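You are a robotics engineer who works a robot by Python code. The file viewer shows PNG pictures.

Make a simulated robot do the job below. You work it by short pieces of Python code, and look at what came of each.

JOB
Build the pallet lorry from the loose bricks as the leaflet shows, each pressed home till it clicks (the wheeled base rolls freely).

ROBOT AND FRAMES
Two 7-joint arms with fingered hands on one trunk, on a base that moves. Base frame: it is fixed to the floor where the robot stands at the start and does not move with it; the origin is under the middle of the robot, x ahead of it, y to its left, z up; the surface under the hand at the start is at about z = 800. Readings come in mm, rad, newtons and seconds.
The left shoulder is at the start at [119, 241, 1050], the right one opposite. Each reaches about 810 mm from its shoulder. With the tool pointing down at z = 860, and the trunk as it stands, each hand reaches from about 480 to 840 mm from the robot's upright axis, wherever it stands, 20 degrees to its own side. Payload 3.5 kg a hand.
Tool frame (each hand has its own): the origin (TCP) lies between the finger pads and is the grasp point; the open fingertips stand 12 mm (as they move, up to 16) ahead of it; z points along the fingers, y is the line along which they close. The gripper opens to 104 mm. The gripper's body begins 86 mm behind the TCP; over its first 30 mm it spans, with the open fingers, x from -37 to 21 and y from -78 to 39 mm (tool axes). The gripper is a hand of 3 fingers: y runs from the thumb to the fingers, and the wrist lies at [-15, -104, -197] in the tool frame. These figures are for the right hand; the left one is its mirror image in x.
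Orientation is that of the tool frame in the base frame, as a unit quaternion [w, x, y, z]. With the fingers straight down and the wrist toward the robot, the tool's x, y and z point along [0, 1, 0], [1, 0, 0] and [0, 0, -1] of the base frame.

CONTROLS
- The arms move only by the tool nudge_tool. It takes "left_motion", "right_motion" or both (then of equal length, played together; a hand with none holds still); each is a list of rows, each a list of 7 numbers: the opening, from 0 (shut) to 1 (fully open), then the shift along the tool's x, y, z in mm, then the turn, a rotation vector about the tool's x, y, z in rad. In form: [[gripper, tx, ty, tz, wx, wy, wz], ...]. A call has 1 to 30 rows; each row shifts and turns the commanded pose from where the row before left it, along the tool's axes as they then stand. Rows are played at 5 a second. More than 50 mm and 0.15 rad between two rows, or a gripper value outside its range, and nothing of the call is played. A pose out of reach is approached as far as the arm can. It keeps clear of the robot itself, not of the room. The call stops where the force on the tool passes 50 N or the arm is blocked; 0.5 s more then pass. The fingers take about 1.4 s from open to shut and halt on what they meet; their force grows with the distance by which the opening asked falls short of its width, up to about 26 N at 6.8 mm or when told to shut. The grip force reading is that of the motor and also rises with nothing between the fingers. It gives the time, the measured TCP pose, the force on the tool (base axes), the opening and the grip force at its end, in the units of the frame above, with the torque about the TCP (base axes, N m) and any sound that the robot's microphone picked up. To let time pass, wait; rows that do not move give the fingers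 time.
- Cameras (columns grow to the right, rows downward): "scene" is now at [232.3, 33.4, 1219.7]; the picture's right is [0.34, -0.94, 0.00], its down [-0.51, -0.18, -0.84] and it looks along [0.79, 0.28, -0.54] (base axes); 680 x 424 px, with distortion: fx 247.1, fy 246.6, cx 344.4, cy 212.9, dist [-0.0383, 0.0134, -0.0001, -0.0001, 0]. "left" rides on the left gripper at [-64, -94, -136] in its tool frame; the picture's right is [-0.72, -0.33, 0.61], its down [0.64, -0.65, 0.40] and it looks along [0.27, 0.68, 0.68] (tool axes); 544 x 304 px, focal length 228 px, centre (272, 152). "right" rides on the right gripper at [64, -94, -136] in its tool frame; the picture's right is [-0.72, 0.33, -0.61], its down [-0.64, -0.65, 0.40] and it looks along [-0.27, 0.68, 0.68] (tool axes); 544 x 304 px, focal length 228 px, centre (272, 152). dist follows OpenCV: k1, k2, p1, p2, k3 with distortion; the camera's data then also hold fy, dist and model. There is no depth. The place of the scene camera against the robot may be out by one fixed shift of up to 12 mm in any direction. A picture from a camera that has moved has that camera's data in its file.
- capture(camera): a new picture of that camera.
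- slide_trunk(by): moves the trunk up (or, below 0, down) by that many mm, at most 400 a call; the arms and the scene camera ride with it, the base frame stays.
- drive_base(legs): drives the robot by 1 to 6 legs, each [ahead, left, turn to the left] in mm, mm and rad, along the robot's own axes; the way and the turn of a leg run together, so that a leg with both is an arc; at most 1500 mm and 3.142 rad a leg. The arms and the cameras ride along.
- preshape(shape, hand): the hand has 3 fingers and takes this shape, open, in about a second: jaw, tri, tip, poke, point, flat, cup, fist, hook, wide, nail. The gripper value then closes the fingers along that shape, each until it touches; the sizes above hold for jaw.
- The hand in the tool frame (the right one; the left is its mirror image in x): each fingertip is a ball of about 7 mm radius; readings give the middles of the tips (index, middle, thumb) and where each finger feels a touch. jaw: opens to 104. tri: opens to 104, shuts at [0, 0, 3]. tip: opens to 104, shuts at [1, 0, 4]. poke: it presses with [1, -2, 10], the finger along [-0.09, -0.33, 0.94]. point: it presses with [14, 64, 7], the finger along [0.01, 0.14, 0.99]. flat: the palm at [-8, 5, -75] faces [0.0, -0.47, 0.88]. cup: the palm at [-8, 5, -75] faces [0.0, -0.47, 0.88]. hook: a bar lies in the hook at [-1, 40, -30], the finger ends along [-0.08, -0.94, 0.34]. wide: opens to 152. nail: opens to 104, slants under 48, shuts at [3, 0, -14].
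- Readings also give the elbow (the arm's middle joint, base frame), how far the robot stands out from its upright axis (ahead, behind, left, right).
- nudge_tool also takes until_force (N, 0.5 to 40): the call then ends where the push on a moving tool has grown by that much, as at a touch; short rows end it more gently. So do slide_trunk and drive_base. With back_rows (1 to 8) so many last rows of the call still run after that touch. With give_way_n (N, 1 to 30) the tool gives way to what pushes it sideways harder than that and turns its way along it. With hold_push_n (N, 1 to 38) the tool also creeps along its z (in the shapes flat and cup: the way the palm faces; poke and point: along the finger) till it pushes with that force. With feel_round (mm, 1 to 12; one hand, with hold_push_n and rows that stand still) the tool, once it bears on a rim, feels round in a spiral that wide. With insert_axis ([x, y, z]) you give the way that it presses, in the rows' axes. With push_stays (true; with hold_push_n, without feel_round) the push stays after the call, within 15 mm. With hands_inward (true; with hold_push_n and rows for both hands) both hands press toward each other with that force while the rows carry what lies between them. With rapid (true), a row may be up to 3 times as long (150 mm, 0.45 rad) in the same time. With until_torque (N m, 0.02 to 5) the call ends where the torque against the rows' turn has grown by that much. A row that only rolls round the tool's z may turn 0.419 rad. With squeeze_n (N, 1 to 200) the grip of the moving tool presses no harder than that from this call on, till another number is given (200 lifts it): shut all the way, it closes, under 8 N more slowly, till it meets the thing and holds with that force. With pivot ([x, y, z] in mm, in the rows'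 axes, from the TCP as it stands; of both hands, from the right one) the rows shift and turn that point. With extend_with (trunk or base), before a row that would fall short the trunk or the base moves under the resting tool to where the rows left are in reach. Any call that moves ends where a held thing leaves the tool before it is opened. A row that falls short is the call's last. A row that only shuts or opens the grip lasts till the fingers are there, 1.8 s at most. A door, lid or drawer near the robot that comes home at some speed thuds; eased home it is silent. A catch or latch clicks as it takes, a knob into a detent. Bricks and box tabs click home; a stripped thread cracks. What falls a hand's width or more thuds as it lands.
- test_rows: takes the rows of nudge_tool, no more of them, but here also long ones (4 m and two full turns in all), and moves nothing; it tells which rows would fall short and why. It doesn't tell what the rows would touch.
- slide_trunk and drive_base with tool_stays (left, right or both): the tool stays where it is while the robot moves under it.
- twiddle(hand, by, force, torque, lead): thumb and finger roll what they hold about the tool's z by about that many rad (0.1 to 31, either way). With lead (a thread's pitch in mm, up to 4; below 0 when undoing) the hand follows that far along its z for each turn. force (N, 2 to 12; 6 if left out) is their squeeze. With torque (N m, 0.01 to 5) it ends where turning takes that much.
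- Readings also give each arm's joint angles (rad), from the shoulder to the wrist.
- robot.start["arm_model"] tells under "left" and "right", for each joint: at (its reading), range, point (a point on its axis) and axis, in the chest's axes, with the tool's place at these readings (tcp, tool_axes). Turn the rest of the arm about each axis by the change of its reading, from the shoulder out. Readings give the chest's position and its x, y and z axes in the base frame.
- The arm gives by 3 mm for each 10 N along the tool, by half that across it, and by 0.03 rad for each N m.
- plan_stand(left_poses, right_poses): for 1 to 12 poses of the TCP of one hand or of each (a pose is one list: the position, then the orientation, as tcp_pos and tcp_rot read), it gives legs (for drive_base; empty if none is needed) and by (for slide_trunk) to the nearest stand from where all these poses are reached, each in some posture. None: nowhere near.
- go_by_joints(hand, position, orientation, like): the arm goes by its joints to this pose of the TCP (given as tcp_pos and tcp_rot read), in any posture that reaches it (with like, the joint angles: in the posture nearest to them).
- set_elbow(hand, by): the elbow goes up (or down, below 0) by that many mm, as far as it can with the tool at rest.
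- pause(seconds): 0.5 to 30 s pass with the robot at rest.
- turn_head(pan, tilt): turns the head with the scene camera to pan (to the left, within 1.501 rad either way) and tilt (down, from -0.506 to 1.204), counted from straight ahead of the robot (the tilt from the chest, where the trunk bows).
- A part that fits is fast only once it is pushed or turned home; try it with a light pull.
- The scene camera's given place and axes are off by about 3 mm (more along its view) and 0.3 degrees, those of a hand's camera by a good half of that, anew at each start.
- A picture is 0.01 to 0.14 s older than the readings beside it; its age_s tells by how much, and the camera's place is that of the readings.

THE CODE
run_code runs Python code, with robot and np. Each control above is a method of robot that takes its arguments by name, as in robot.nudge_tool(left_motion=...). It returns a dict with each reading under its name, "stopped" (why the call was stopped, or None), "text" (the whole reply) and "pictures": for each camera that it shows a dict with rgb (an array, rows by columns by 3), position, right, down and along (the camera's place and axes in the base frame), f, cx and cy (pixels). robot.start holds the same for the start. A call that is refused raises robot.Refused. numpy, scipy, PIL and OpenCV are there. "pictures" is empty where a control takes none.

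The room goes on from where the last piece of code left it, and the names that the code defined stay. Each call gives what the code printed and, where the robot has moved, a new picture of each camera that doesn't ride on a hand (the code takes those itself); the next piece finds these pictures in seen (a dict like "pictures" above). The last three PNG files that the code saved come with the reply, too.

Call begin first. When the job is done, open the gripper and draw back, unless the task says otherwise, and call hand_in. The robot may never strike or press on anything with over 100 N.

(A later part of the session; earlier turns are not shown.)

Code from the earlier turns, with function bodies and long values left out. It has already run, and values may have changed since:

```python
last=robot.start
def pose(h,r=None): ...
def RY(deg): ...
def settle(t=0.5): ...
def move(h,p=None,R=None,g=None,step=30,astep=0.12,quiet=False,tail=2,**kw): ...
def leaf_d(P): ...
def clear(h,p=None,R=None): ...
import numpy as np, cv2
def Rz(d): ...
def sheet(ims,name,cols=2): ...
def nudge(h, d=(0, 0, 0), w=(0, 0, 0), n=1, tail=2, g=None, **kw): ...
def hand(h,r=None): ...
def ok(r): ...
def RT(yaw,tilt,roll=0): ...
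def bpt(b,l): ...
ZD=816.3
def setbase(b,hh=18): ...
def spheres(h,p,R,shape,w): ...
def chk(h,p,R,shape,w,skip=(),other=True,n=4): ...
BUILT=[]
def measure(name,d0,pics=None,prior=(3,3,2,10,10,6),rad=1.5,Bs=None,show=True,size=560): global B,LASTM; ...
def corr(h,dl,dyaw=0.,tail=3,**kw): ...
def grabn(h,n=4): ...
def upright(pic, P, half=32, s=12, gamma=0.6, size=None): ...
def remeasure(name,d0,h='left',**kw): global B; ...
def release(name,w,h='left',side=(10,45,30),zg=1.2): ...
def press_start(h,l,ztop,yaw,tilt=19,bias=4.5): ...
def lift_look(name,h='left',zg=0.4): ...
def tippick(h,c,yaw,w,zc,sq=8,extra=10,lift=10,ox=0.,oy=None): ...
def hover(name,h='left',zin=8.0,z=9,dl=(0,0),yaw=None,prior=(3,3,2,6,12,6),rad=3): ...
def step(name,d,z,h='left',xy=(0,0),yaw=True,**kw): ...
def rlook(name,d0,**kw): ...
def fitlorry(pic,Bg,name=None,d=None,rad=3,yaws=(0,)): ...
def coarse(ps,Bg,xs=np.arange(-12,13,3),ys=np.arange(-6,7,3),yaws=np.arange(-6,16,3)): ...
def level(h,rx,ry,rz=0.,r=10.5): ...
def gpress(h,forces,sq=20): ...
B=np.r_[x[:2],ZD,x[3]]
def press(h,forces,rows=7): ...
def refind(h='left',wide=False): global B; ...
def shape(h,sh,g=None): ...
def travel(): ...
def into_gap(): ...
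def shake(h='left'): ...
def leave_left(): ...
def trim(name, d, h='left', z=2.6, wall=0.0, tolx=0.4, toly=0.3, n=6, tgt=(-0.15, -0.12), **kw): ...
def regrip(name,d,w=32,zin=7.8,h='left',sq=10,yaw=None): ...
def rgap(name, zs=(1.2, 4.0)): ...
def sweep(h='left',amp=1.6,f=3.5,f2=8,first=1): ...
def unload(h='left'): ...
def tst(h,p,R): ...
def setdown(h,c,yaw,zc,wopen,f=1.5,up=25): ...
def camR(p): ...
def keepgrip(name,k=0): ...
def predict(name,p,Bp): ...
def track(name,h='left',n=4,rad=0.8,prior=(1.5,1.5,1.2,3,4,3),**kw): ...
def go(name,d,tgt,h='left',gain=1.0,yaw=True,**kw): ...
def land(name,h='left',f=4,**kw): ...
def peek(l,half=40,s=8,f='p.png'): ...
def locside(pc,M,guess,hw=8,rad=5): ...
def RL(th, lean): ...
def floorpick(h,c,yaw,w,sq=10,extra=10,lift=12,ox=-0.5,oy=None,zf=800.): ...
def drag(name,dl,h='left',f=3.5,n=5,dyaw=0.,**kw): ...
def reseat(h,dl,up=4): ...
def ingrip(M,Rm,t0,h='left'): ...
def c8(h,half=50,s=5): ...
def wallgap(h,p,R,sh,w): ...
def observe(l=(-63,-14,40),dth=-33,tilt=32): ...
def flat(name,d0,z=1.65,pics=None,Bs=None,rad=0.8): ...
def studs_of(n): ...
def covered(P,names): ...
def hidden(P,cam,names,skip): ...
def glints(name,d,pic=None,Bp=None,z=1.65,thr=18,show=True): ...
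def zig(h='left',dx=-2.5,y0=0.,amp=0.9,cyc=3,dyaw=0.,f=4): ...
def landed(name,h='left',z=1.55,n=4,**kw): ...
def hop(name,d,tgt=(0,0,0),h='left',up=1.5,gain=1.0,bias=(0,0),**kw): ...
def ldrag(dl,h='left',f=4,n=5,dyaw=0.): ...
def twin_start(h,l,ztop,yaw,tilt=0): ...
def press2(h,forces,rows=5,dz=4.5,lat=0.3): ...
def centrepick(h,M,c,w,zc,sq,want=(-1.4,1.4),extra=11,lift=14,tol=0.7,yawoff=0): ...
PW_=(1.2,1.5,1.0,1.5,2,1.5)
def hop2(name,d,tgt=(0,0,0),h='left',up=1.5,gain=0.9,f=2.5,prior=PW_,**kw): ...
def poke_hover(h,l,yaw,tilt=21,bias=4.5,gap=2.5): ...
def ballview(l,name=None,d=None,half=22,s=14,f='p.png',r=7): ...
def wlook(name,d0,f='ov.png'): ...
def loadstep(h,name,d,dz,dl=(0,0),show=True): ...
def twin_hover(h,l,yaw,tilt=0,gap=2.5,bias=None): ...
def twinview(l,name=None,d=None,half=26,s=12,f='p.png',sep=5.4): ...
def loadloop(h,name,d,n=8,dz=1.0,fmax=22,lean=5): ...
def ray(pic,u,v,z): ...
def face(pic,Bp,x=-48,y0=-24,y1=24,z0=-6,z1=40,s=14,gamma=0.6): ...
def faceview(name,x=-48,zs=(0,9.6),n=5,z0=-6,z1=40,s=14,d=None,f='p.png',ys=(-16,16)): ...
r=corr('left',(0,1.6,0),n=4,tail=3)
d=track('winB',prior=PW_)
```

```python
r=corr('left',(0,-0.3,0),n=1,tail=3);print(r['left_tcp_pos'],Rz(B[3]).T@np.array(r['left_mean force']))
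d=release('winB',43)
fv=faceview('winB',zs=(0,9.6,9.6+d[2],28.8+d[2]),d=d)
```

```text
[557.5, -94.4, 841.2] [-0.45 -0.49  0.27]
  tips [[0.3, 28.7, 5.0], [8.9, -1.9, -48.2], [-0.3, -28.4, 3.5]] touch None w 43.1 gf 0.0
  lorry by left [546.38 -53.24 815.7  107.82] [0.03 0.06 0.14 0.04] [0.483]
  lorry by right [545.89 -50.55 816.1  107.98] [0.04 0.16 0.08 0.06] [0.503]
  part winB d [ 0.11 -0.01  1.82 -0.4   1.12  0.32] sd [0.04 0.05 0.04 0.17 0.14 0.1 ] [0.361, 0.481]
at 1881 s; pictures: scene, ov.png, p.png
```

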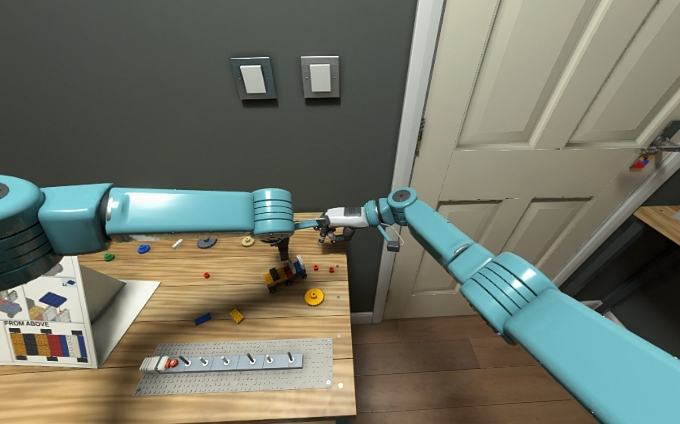

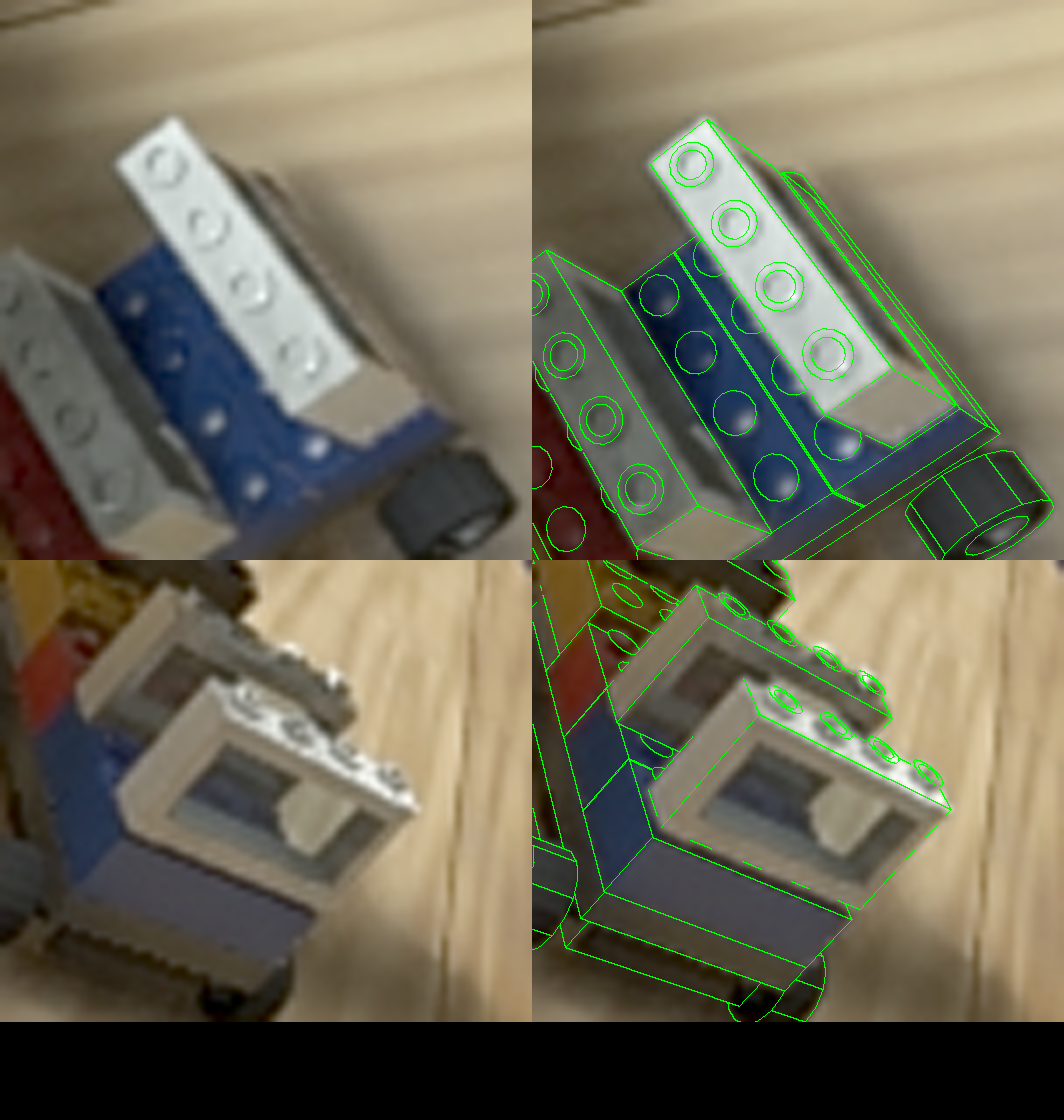

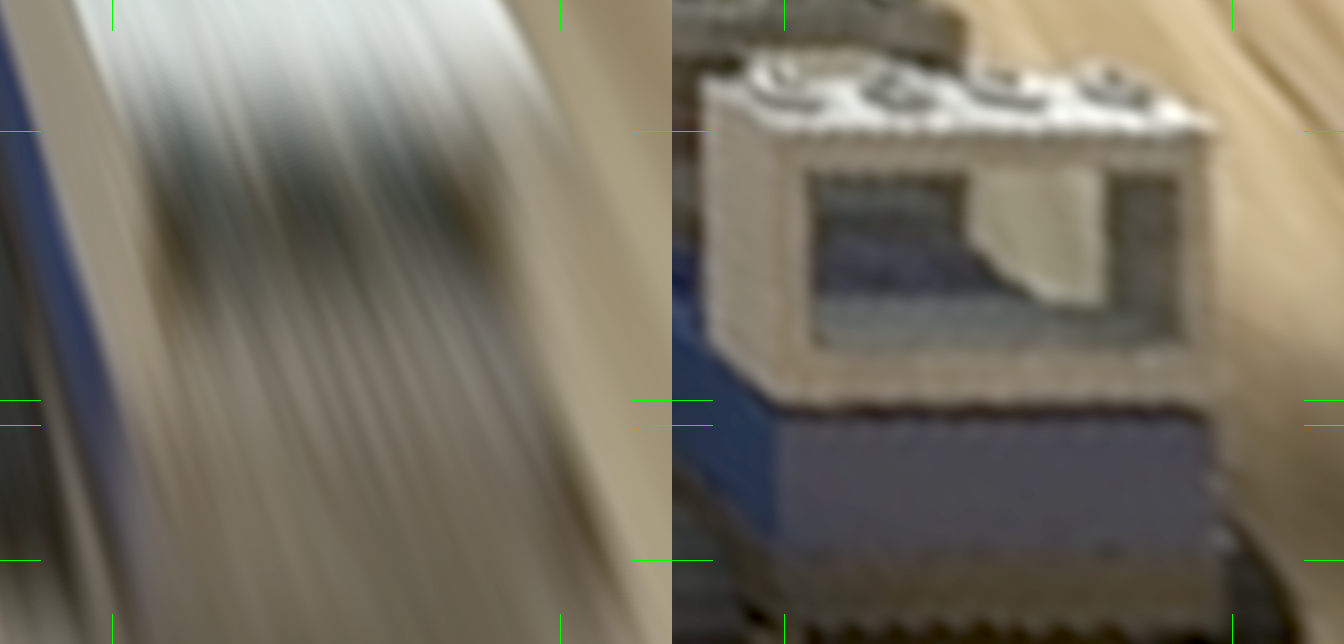

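```python
dW=d.copy()
Rl=RT(B[3]-180,21,roll=-5);Pl=bpt(B,(24,0,22.4+8))-Rl@np.array([-2.2,3.0,2.6])
Rr=RY(B[3]-100);Pr=bpt(B,(-44,0,32+12))
tst('left',Pl,Rl);clear('left',Pl,Rl);tst('right',Pr,Rr);clear('right',Pr,Rr)
S1=spheres('left',Pl,Rl,'poke',0);S2=spheres('right',Pr,Rr,'tip',0)
D=np.linalg.norm(S1[:,None,:3]-S2[None,:,:3],axis=2)-S1[:,None,3]-S2[None,:,3];i,j=np.unravel_index(D.argmin(),D.shape);print(D.min(),S1[i],S2[j])
chk('left',Pl,Rl,'poke',0,skip=('base','wheels'),other=False);chk('right',Pr,Rr,'tip',0,skip=('base','wheels'),other=False)
```

```text
left [540. -26. 848.] every row is in reach | left fingertips at the last pose, as now bent (base frame): [[548.0, -55.0, 856.0], [546.0, -4.0, 891.0], [532.0, -3.0, 836.0]]
left (wall,leaflet) {'tcp': (277, 325), 'wrist': (325, 129), 'cam': (386, 195), 'fore': (368, 123), 'elbow': (454, 192)}
right [560. -95. 860.] right hand would fall short: row 7, 8, 9 (row 7: the arm would meet the other arm; short by 8.0 mm and 0.14 rad; the last pose is in reach with the trunk moved by -150.0 mm; with extend_with the robot looks for a place from which the rows are in reach) | right f
right (wall,leaflet) {'tcp': (246, 392), 'wrist': (341, 397), 'cam': (355, 322), 'fore': (382, 491), 'elbow': (466, 682)}
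40.48792791233878 [560.01 -39.58 888.12   8.5 ] [581.15 -92.21 882.5    8.  ]
chk left [(74.9, 'ygear'), (77.9, 'y24'), (82.9, 'motor'), (96.1, 'bush1')]
chk right [(46.7, 'bush1'), (59.4, 'ygear'), (73.1, 'bush2'), (125.7, 'p44')]
at 1881 s; pictures: scene
```

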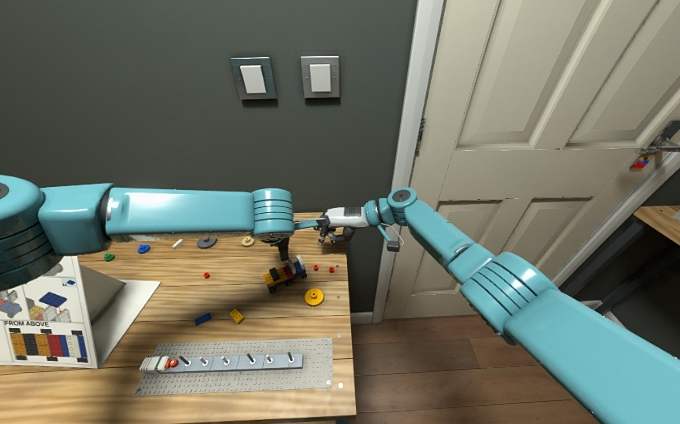

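```python
def armclear(h='left'):
    p,R=pose(h);s=1 if h=='right' else -1;w=p+R@np.array([-15*s,-104,-197]);el=np.array(last[h+'_elbow'])
    print('  forearm-leaflet',int(min(leaf_d(w+(el-w)*t) for t in np.linspace(0,1,11))),'elbow',el,'wrist',np.round(w),'joints',last[h+'_joint angles'])
ok(move('left',(545,-10,915),RY(10),quiet=True));armclear()
shape('left','poke',0);hand('left')
ok(move('left',(542,-20,900),RT(-25,12),quiet=True));armclear()
ok(move('left',(541,-25,890),RT(-50,19,roll=-5),quiet=True));armclear()
```

```text
forearm-leaflet 192 elbow [ 384.5  254.3 1176.8] wrist [ 439.  -16. 1112.] joints [1.815, 0.611, -1.84, 1.925, 0.904, -1.424, 1.763]
  tips [[-2.5, 0.6, 3.6], [9.3, -4.0, -46.2], [-5.8, -2.3, -41.1]] touch None w 0.4 gf 0.1
  forearm-leaflet 192 elbow [ 347.5  307.5 1165.8] wrist [ 418.   55. 1071.] joints [1.798, 0.829, -1.974, 2.077, 0.52, -0.911, 1.438]
  forearm-leaflet 144 elbow [ 333.6  335.1 1171.3] wrist [ 463.  121. 1040.] joints [1.838, 0.918, -2.129, 1.897, 0.59, -0.192, 1.08]
at 1888 s; pictures: scene
```

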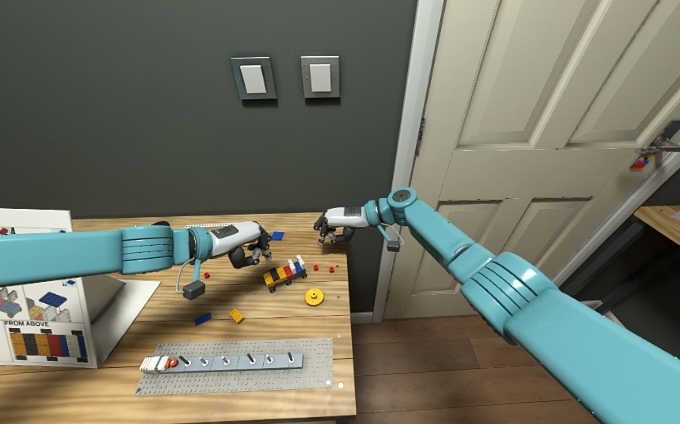

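```python
poke_hover('left',(24,0,22.4+1.0),B[3]-170,tilt=19,gap=3.0);armclear()
ballview((24,0,22.4+1+7+3),'winB',dW,half=30,s=10)
```

```text
chk left [(75.8, 'ygear'), (81.4, 'y24'), (87.3, 'motor'), (97.2, 'bush1')]
[539.0, -25.7, 853.4] [539.49 -26.07 850.99]
  tips [[-2.5, 0.6, 3.6], [9.3, -4.0, -46.2], [-5.8, -2.3, -41.1]] touch None w 0.4 gf 0.0
  forearm-leaflet 120 elbow [ 355.7  303.4 1178.7] wrist [ 491.  132. 1004.] joints [1.881, 0.785, -2.34, 1.71, 0.623, 0.136, 0.99]
left [545.31 -54.09 815.97 108.13]
  picture right = [-0.48  0.88  0.  ]
right [545.67 -51.66 816.8  107.79]
  picture right = [-0.45 -0.89  0.  ]
at 1892 s; pictures: scene, p.png
```

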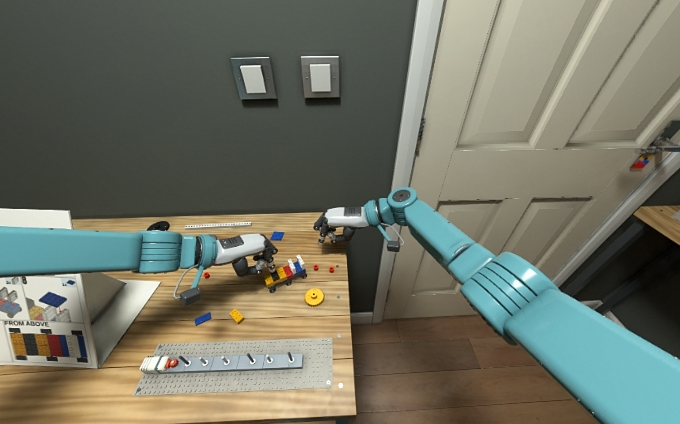

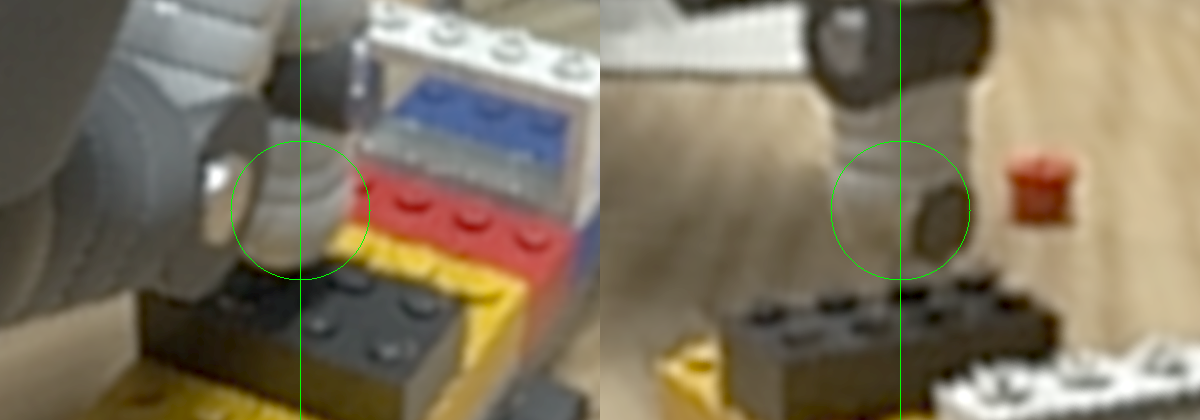

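```python
r=nudge('left',(0,0,-9),n=14,tail=0,until_force=2.0);print(r['left_tcp_pos'],r['stopped']);r=settle();print(r['left_tcp_pos'],r['left_mean force']);hand('left')
ok(nudge('right',(0,-15,55),n=3))
shape('right','tip');r=nudge('right',g=0,tail=6,squeeze_n=6);hand('right')
Rr=RY(B[3]-100);Pr=bpt(B,(-44,0,32+12+25))
tst('right',Pr+[10,-45,10],Rr);print(last['left_mean force'],last['left_tcp_pos'],last['chest position'])
```

```text
[540.6, -26.6, 848.0] stopped in row 10 (left hand): the force on the tool changed by as much as was asked; the commanded pose now lies on the row's line, as far along as the tool got
[540.5, -26.7, 848.0] [0.11, 0.54, 1.14]
  tips [[-2.6, 0.3, 3.4], [9.3, -4.0, -46.2], [-5.8, -2.3, -41.1]] touch [[-1.4, 2.3, 9.8], None, None] w 0.4 gf 0.1
  tips [[2.9, 4.4, 3.8], [-8.7, -4.0, -56.9], [0.3, -7.6, 2.8]] touch None w 0.0 gf 6.2
right [ 570. -140.  895.] every row is in reach | right fingertips at the last pose, as now bent (base frame): [[573.0, -136.0, 891.0], [567.0, -149.0, 952.0], [563.0, -141.0, 892.0]]
[0.09, -0.03, 0.63] [540.5, -26.7, 847.7] [42.1, -92.6, 1166.7]
at 1902 s; pictures: scene
```

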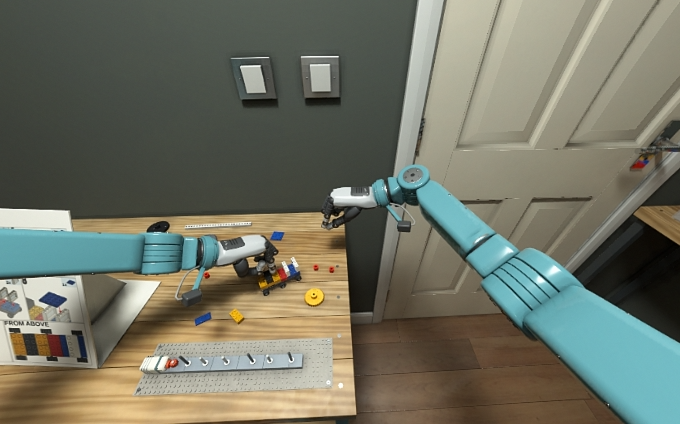

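```python
pl=grabn('left',2);pr=grabn('right',2)
sheet([upright(pl,bpt(B,(0,0,15)),half=70,s=6),upright(pr,bpt(B,(0,0,15)),half=70,s=6)],'p.png',1);hand('left')
```

```text
tips [[-2.6, 0.3, 3.4], [9.3, -4.0, -46.2], [-5.8, -2.3, -41.1]] touch None w 0.4 gf 0.1
at 1902 s; pictures: p.png
```

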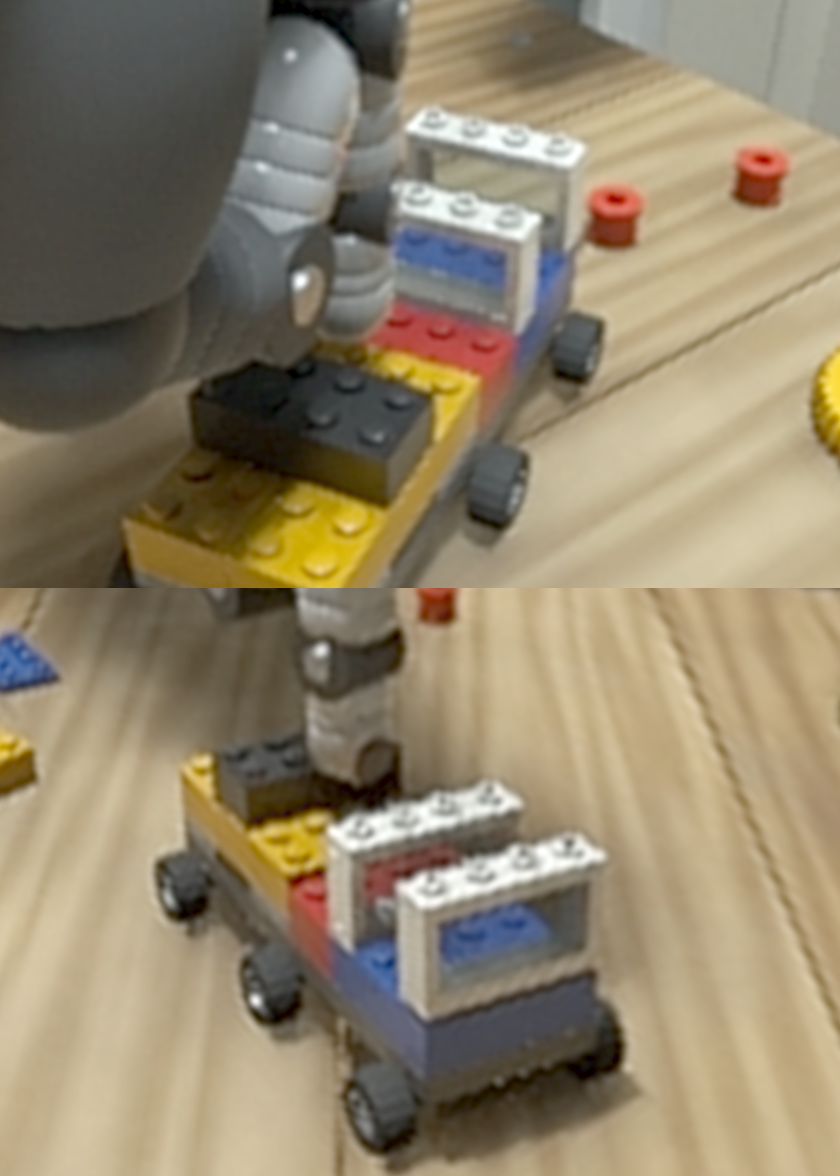

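```python
ok(nudge('left',(0,0,12),n=3))
pr=grabn('right',3);pl=grabn('left',3)
sv=list(BUILT);BUILT.append('winB')
g=coarse([pr],B,xs=np.arange(-21,22,3),ys=np.arange(-21,22,3),yaws=np.arange(-15,16,3));BUILT[:]=sv;print(g)
for p in(pr,pl):
    x,sd,co=fitlorry(p,g,'winB',dW);print(x,sd,co)
B=np.r_[x[:2],ZD,x[3]];setbase(B,47)
d=remeasure('winB',dW)
```

```text
[(np.float64(0.327), array([540.87, -36.11, 816.3 , 107.82])), (np.float64(0.376), array([541.79, -38.96, 816.3 , 107.82])), (np.float64(0.38), array([540.87, -36.11, 816.3 , 110.82]))]
[540.87 -36.11 816.3  107.82]
[541.25 -37.62 816.31 107.78] [0.04 0.17 0.1  0.07] [0.415]
[540.93 -40.82 815.39 108.19] [0.07 0.07 0.1  0.05] [0.514]
  lorry by left [541.15 -41.02 815.04 108.19] [0.06 0.06 0.09 0.05] [0.51]
  lorry by right [541.14 -38.74 816.91 107.68] [0.04 0.19 0.11 0.07] [0.404]
  part winB d [0.41 0.16 1.5  0.35 0.5  0.32] sd [0.11 0.07 0.04 0.2  0.36 0.27] [0.455, 0.333]
at 1904 s; pictures: scene, ov.png
```

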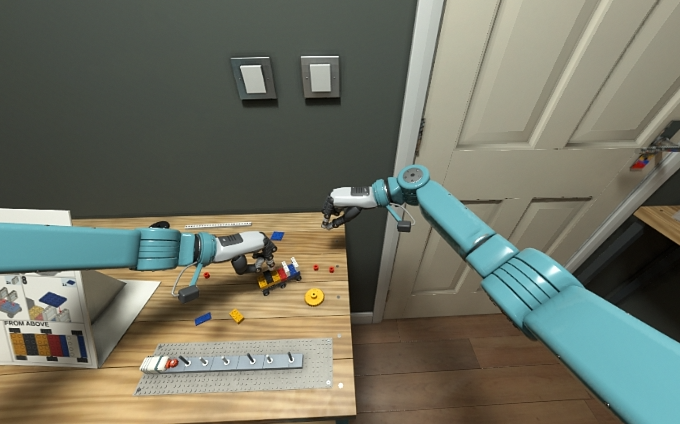

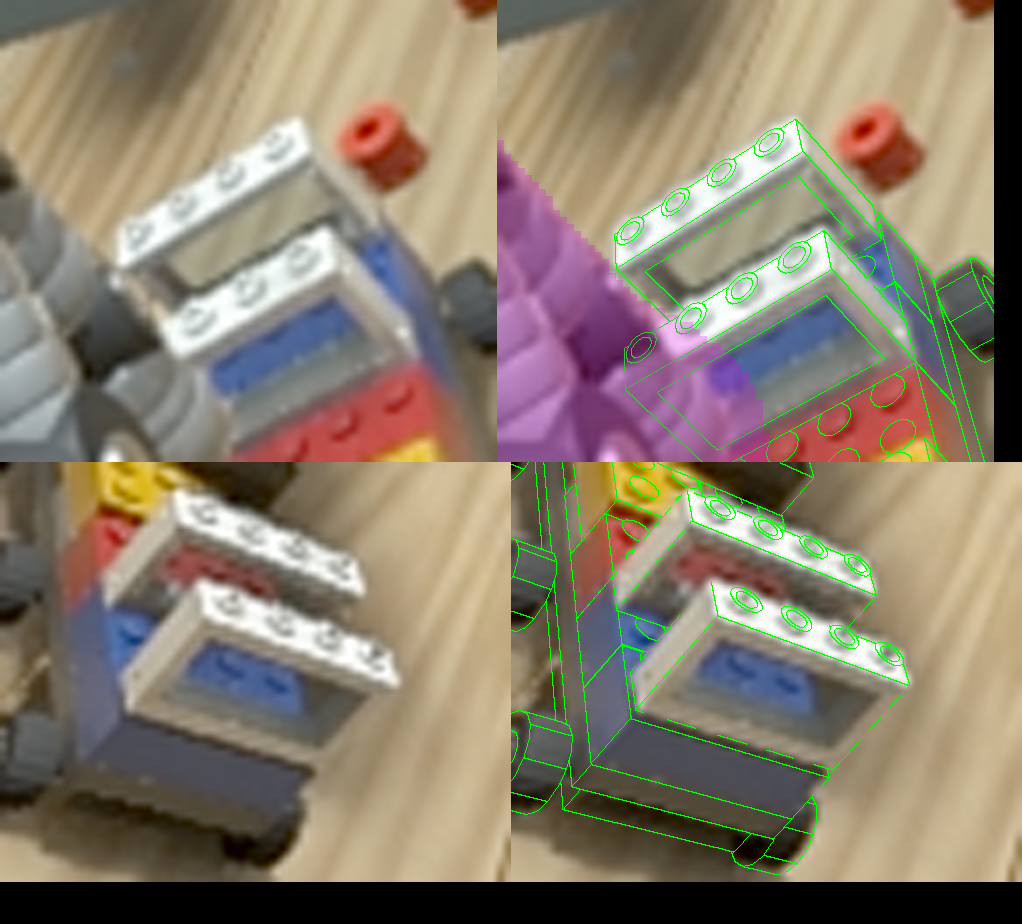

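```python
dW=d.copy();BL=B.copy();BR=np.r_[LASTM[1][1][:2],ZD,LASTM[1][1][3]]
Rl=RT(B[3]-170,19,roll=-5);Pl=bpt(B,(25,0,22.4+8+9))-Rl@np.array([-2.2,3.0,2.6])
ok(move('left',Pl,Rl,quiet=True,step=8));armclear()
Rr=RY(B[3]-100);Pr=bpt(BR,(-44,0,32+12+25))
ok(move('right',Pr+[10,-45,10],Rr,quiet=True,step=15,astep=0.1));print(last['right_elbow'],last['right_joint angles']);clear('right')
tst('right',Pr-[0,0,25],Rr);chk('right',Pr-[0,0,25],Rr,'tip',0,skip=('base','wheels'))
```

```text
forearm-leaflet 115 elbow [ 344.4  313.3 1182. ] wrist [ 486.  145. 1007.] joints [1.915, 0.826, -2.374, 1.744, 0.609, 0.15, 0.99]
[292.2, -368.1, 1025.4] [1.218, 0.061, -1.087, 1.415, 0.496, -1.422, 0.801]
right (wall,leaflet) {'tcp': (237, 414), 'wrist': (331, 427), 'cam': (345, 350), 'fore': (376, 509), 'elbow': (464, 679)}
right [555. -81. 860.] every row is in reach | right fingertips at the last pose, as now bent (base frame): [[558.0, -77.0, 855.0], [553.0, -90.0, 918.0], [548.0, -82.0, 856.0]]
chk right [(40.5, 'otherhand'), (55.6, 'bush1'), (56.4, 'ygear'), (85.3, 'bush2')]
at 1908 s; pictures: scene
```

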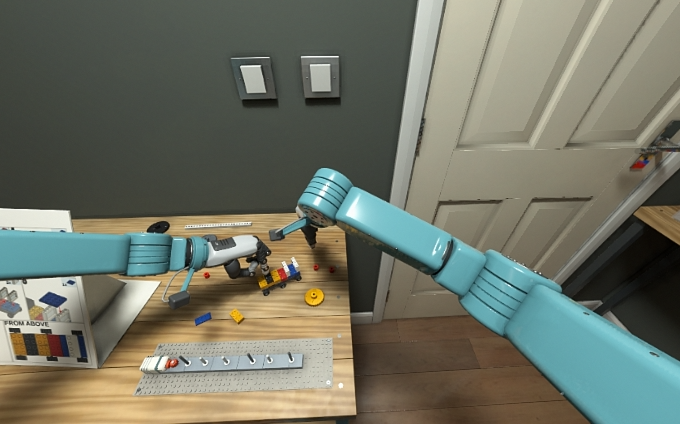

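```python
pr=grabn('right',3);x,sd,co=fitlorry(pr,BR,'winB',dW);print(x,co);BR=np.r_[x[:2],ZD,x[3]]
Bsave=B.copy();B=BR.copy()
twin_hover('right',(-43.8,0,28.8+1.3+1.7),B[3]-102,gap=3.0)
B=Bsave
twinview((-43.8,0,28.8+1.3+1.7+3+7),'winB',dW)
```

```text
[540.24 -39.71 815.76 108.19] [0.517]
chk right [(41.9, 'otherhand'), (56.4, 'bush1'), (58.8, 'ygear'), (85.2, 'bush2')]
[556.1, -82.3, 862.7] [555.68 -82.74 863.1 ]
  tips [[2.9, 4.4, 3.8], [-9.1, -2.8, -59.4], [0.3, -7.6, 2.8]] touch None w 0.0 gf 6.0
left [540.61 -41.13 816.06 108.17]
  picture right = [-0.34  0.94  0.  ]
right [540.71 -38.94 815.44 108.  ]
  picture right = [-0.7   0.71  0.  ]
at 1912 s; pictures: scene, p.png
```

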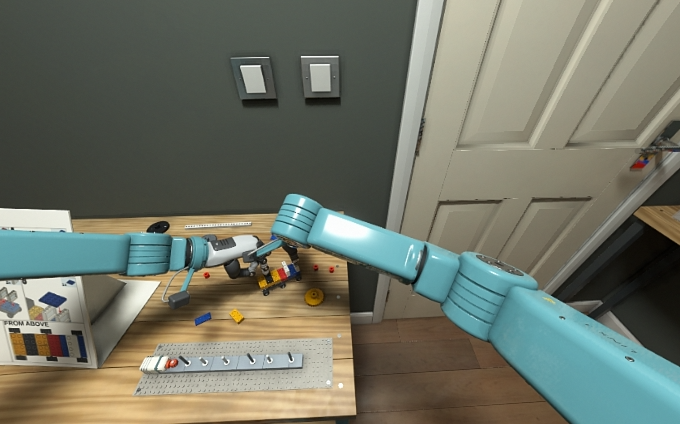

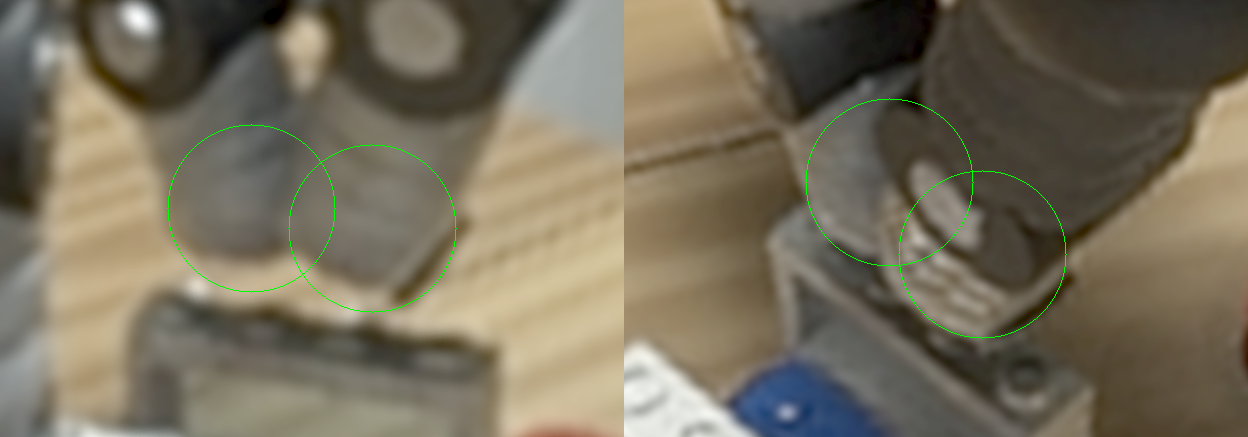

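```python
pl=grabn('left',3);x,sd,co=fitlorry(pl,B,'winB',dW);B=np.r_[x[:2],ZD,x[3]];print(x,co)
Pl=bpt(B,(24.5,0,22.4+8+3))-Rl@np.array([-2.2,3.0,2.6]);e=Pl-pose('left')[0];print(e)
ok(nudge('left',e,n=3,tail=3,until_force=2));print(last['left_tcp_pos'],Pl)
ballview((24,0,22.4+1+7+3),'winB',dW,half=24,s=12)
```

```text
[540.53 -41.05 816.18 108.16] [0.472]
[-0.89 -0.44 -5.71]
[534.1, -12.6, 853.2] [533.31 -13.44 850.99]
left [541.32 -40.5  816.54 107.9 ]
  picture right = [-0.49  0.87  0.  ]
right [540.69 -38.97 815.38 107.99]
  picture right = [-0.99  0.15  0.  ]
at 1913 s; pictures: scene, p.png
```

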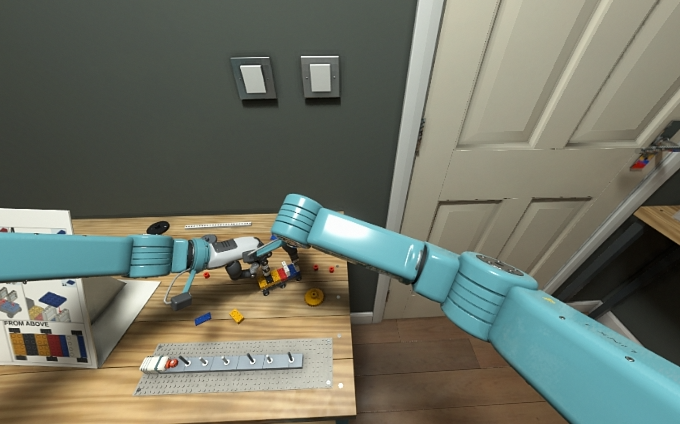

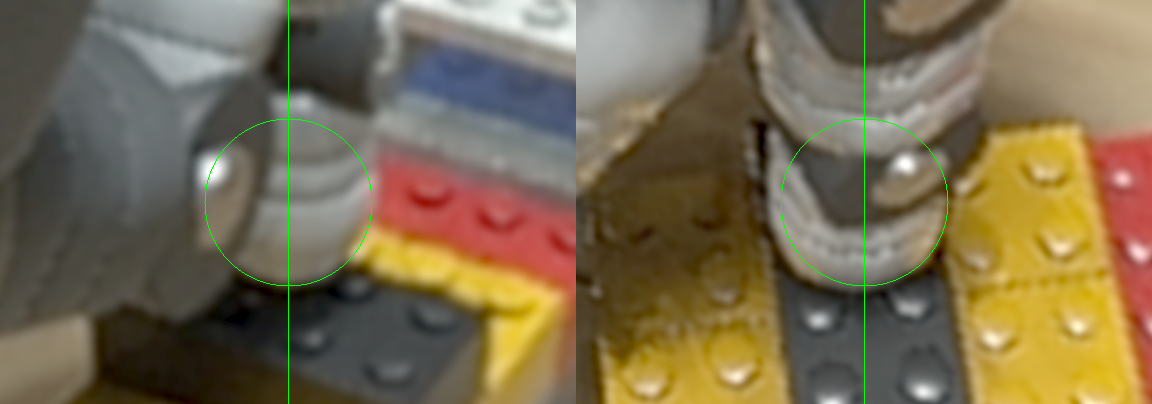

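```python
r=nudge('left',(0,0,-9),n=14,tail=0,until_force=2.0);print(r['left_tcp_pos'],r['stopped'] is not None);r=settle();print(r['left_tcp_pos'],r['left_mean force']);hand('left')
r=nudge('left',(0,0,-1.5),n=3,tail=3);print(r['left_tcp_pos'],r['left_mean force']);hand('left')
ballview((24,0,22.4+1+7),'winB',dW,half=24,s=12)
```

```text
[533.5, -14.6, 849.2] True
[533.4, -14.7, 849.2] [-0.05, -0.09, 0.9]
  tips [[-2.5, 2.1, 3.3], [9.3, -4.0, -46.2], [-5.8, -2.3, -41.1]] touch [[0.1, 3.9, 10.5], None, None] w 0.4 gf 0.1
[533.7, -14.1, 849.2] [0.34, 0.23, 3.63]
  tips [[-1.7, 1.3, 3.0], [9.3, -4.0, -46.2], [-5.8, -2.3, -41.1]] touch [[1.6, 4.3, 9.5], None, None] w 0.4 gf 0.1
left [541.54 -41.83 816.06 108.03]
  picture right = [-0.49  0.87  0.  ]
right [541.   -39.61 815.27 107.99]
  picture right = [-0.99  0.16  0.  ]
at 1918 s; pictures: scene, p.png
```

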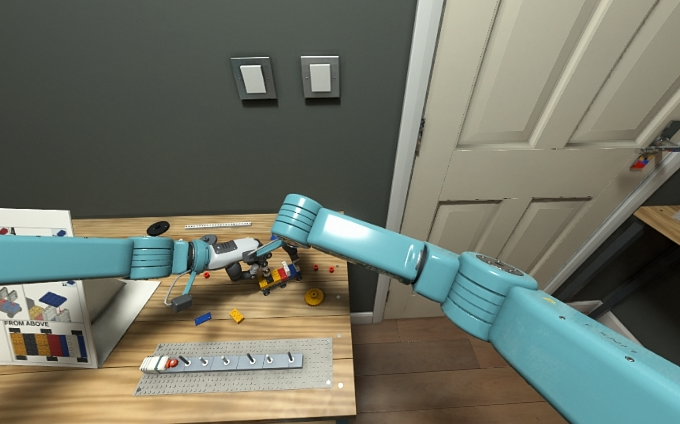

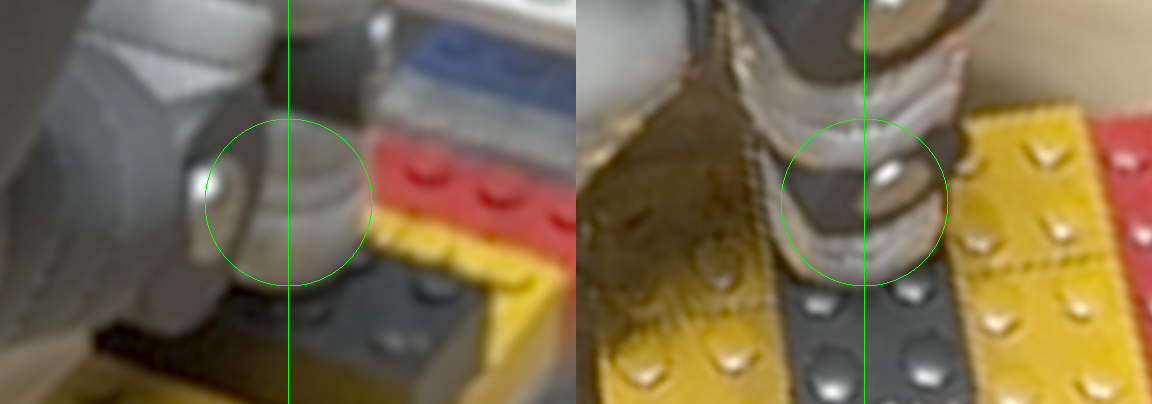

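```python
B=np.array([541.5,-41.8,ZD,108.03]);setbase(B,47)
r=nudge('right',Rz(B[3])@np.array([-1.0,0,-1.0]),n=2,tail=1,until_force=1.8);print(r['right_tcp_pos'],r['stopped'] is not None)
r=nudge('right',(0,0,-6),n=10,tail=0,until_force=1.8);print(r['right_tcp_pos'],r['stopped'] is not None);r=settle();print(r['right_tcp_pos'],r['right_mean force'],r['left_tcp_pos'],r['left_mean force']);hand('right')
d=remeasure('winB',dW,prior=(1,1,1,3,4,1.5),rad=1.0)
twinview((-44,0,28.8+1.3+1.7+7),'winB',d)
```

```text
[555.8, -84.1, 861.5] False
[556.0, -83.8, 858.9] True
[556.1, -83.8, 858.8] [-0.54, -0.4, 0.35] [533.9, -13.8, 848.7] [-0.49, 0.18, 0.72]
  tips [[2.0, 4.2, 4.1], [-8.8, -4.7, -54.2], [0.3, -7.6, 2.8]] touch None w 0.0 gf 4.5
  lorry by left [540.92 -41.19 816.01 108.21] [0.07 0.08 0.09 0.05] [0.484]
  lorry by right [540.81 -40.29 814.97 107.94] [0.04 0.02 0.07 0.04] [0.506]
  part winB d [-0.25  0.12  1.88 -1.66  9.44 -0.42] sd [0.15 0.14 0.29 0.6  0.47 0.38] [0.497, 0.377]
left [540.83 -41.1  816.13 108.2 ]
  picture right = [-0.34  0.94  0.  ]
right [540.73 -40.27 815.16 107.97]
  picture right = [-0.7   0.71  0.  ]
at 1922 s; pictures: scene, ov.png, p.png
```

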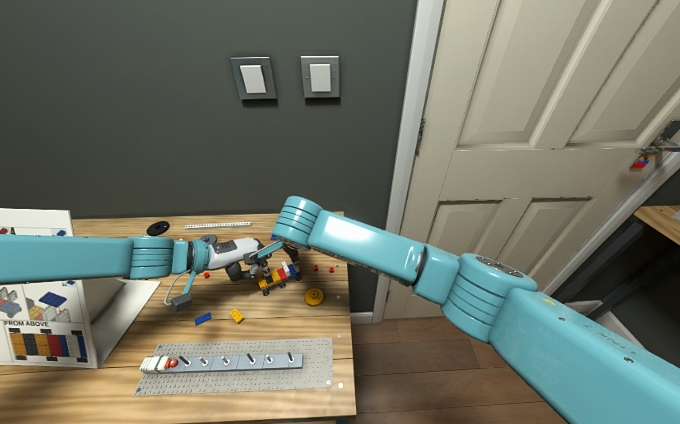

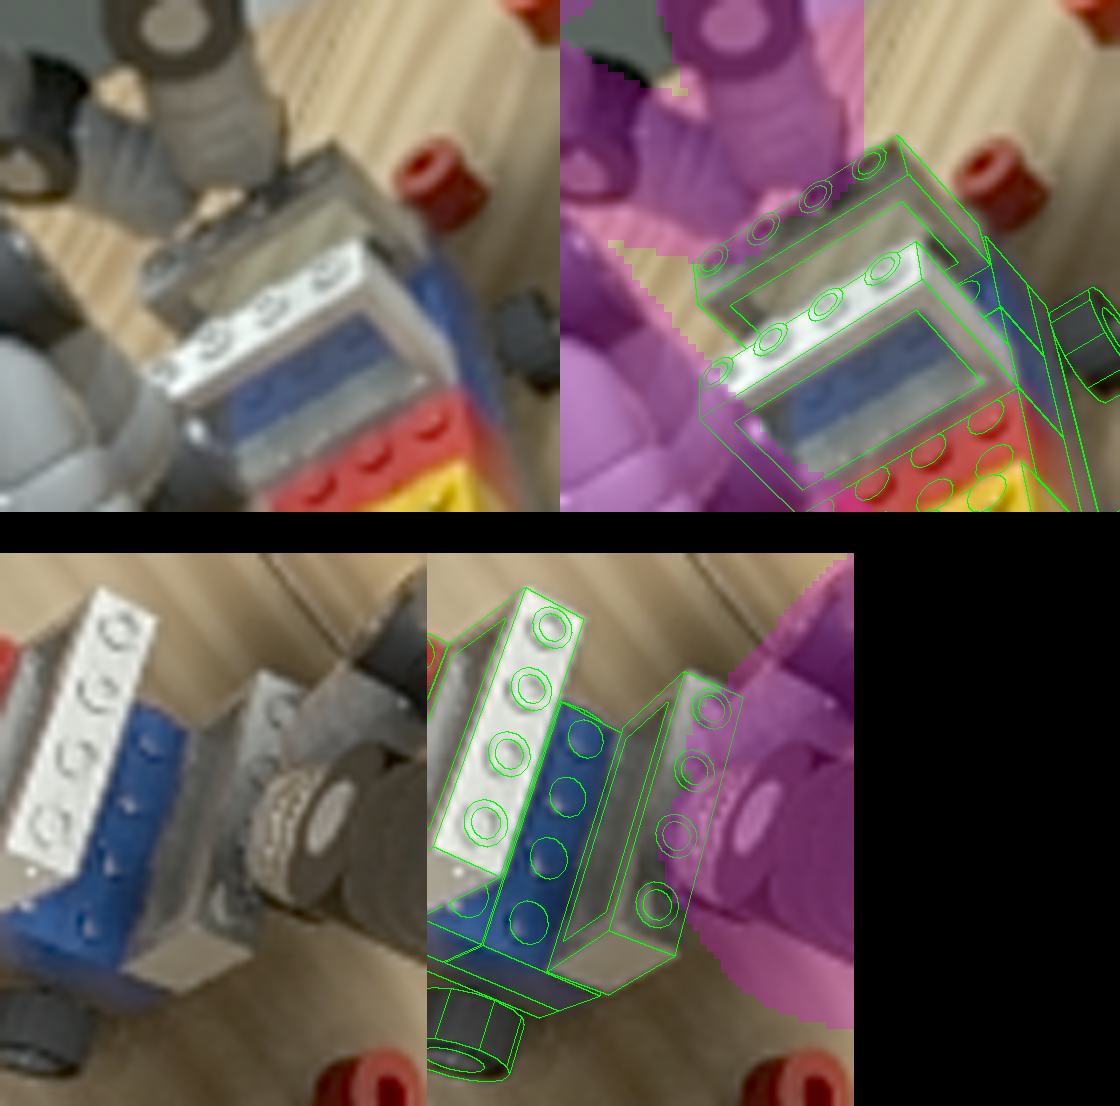

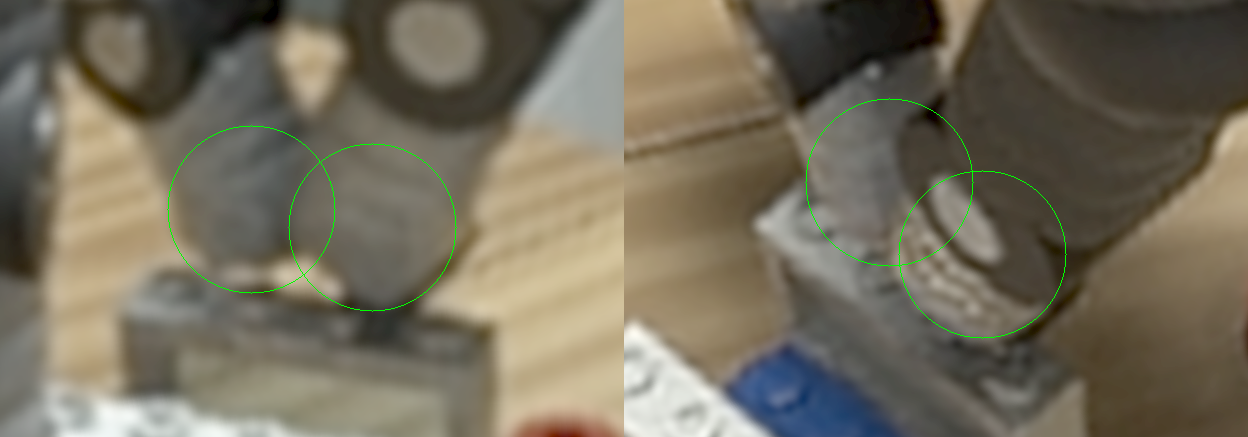

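```python
r=nudge('right',(0,0,4),n=6,tail=3);print(r['right_tcp_pos'],r['right_mean force'],r['left_tcp_pos'],r['left_mean force']);hand('right');hand('left')
d=remeasure('winB',dW,prior=(1,1,1,3,6,1.5),rad=1.0)
twinview((-44,0,28.8+1.3+1.7+7+4),'winB',d)
```

```text
[557.7, -82.8, 863.5] [-0.12, -0.05, -0.2] [534.0, -13.8, 848.7] [0.08, -0.17, 0.59]
  tips [[1.9, 1.7, 3.2], [-9.4, -4.1, -46.9], [-0.2, -9.2, 3.9]] touch None w 0.0 gf 6.5
  tips [[-2.0, 0.1, 2.9], [9.3, -4.0, -46.2], [-5.8, -2.3, -41.1]] touch None w 0.4 gf 0.0
  lorry by left [540.41 -39.35 815.79 108.16] [0.08 0.08 0.1  0.06] [0.51]
  lorry by right [541.29 -37.67 816.32 108.12] [0.04 0.02 0.08 0.04] [0.486]
  part winB d [-0.24  0.09  1.74 -1.61  8.86 -0.17] sd [0.12 0.13 0.19 0.49 0.39 0.31] [0.462, 0.392]
left [541.03 -41.27 815.96 108.15]
  picture right = [-0.34  0.94  0.  ]
right [541.28 -37.67 816.35 108.1 ]
  picture right = [-0.71  0.71  0.  ]
at 1930 s; pictures: scene, ov.png, p.png
```

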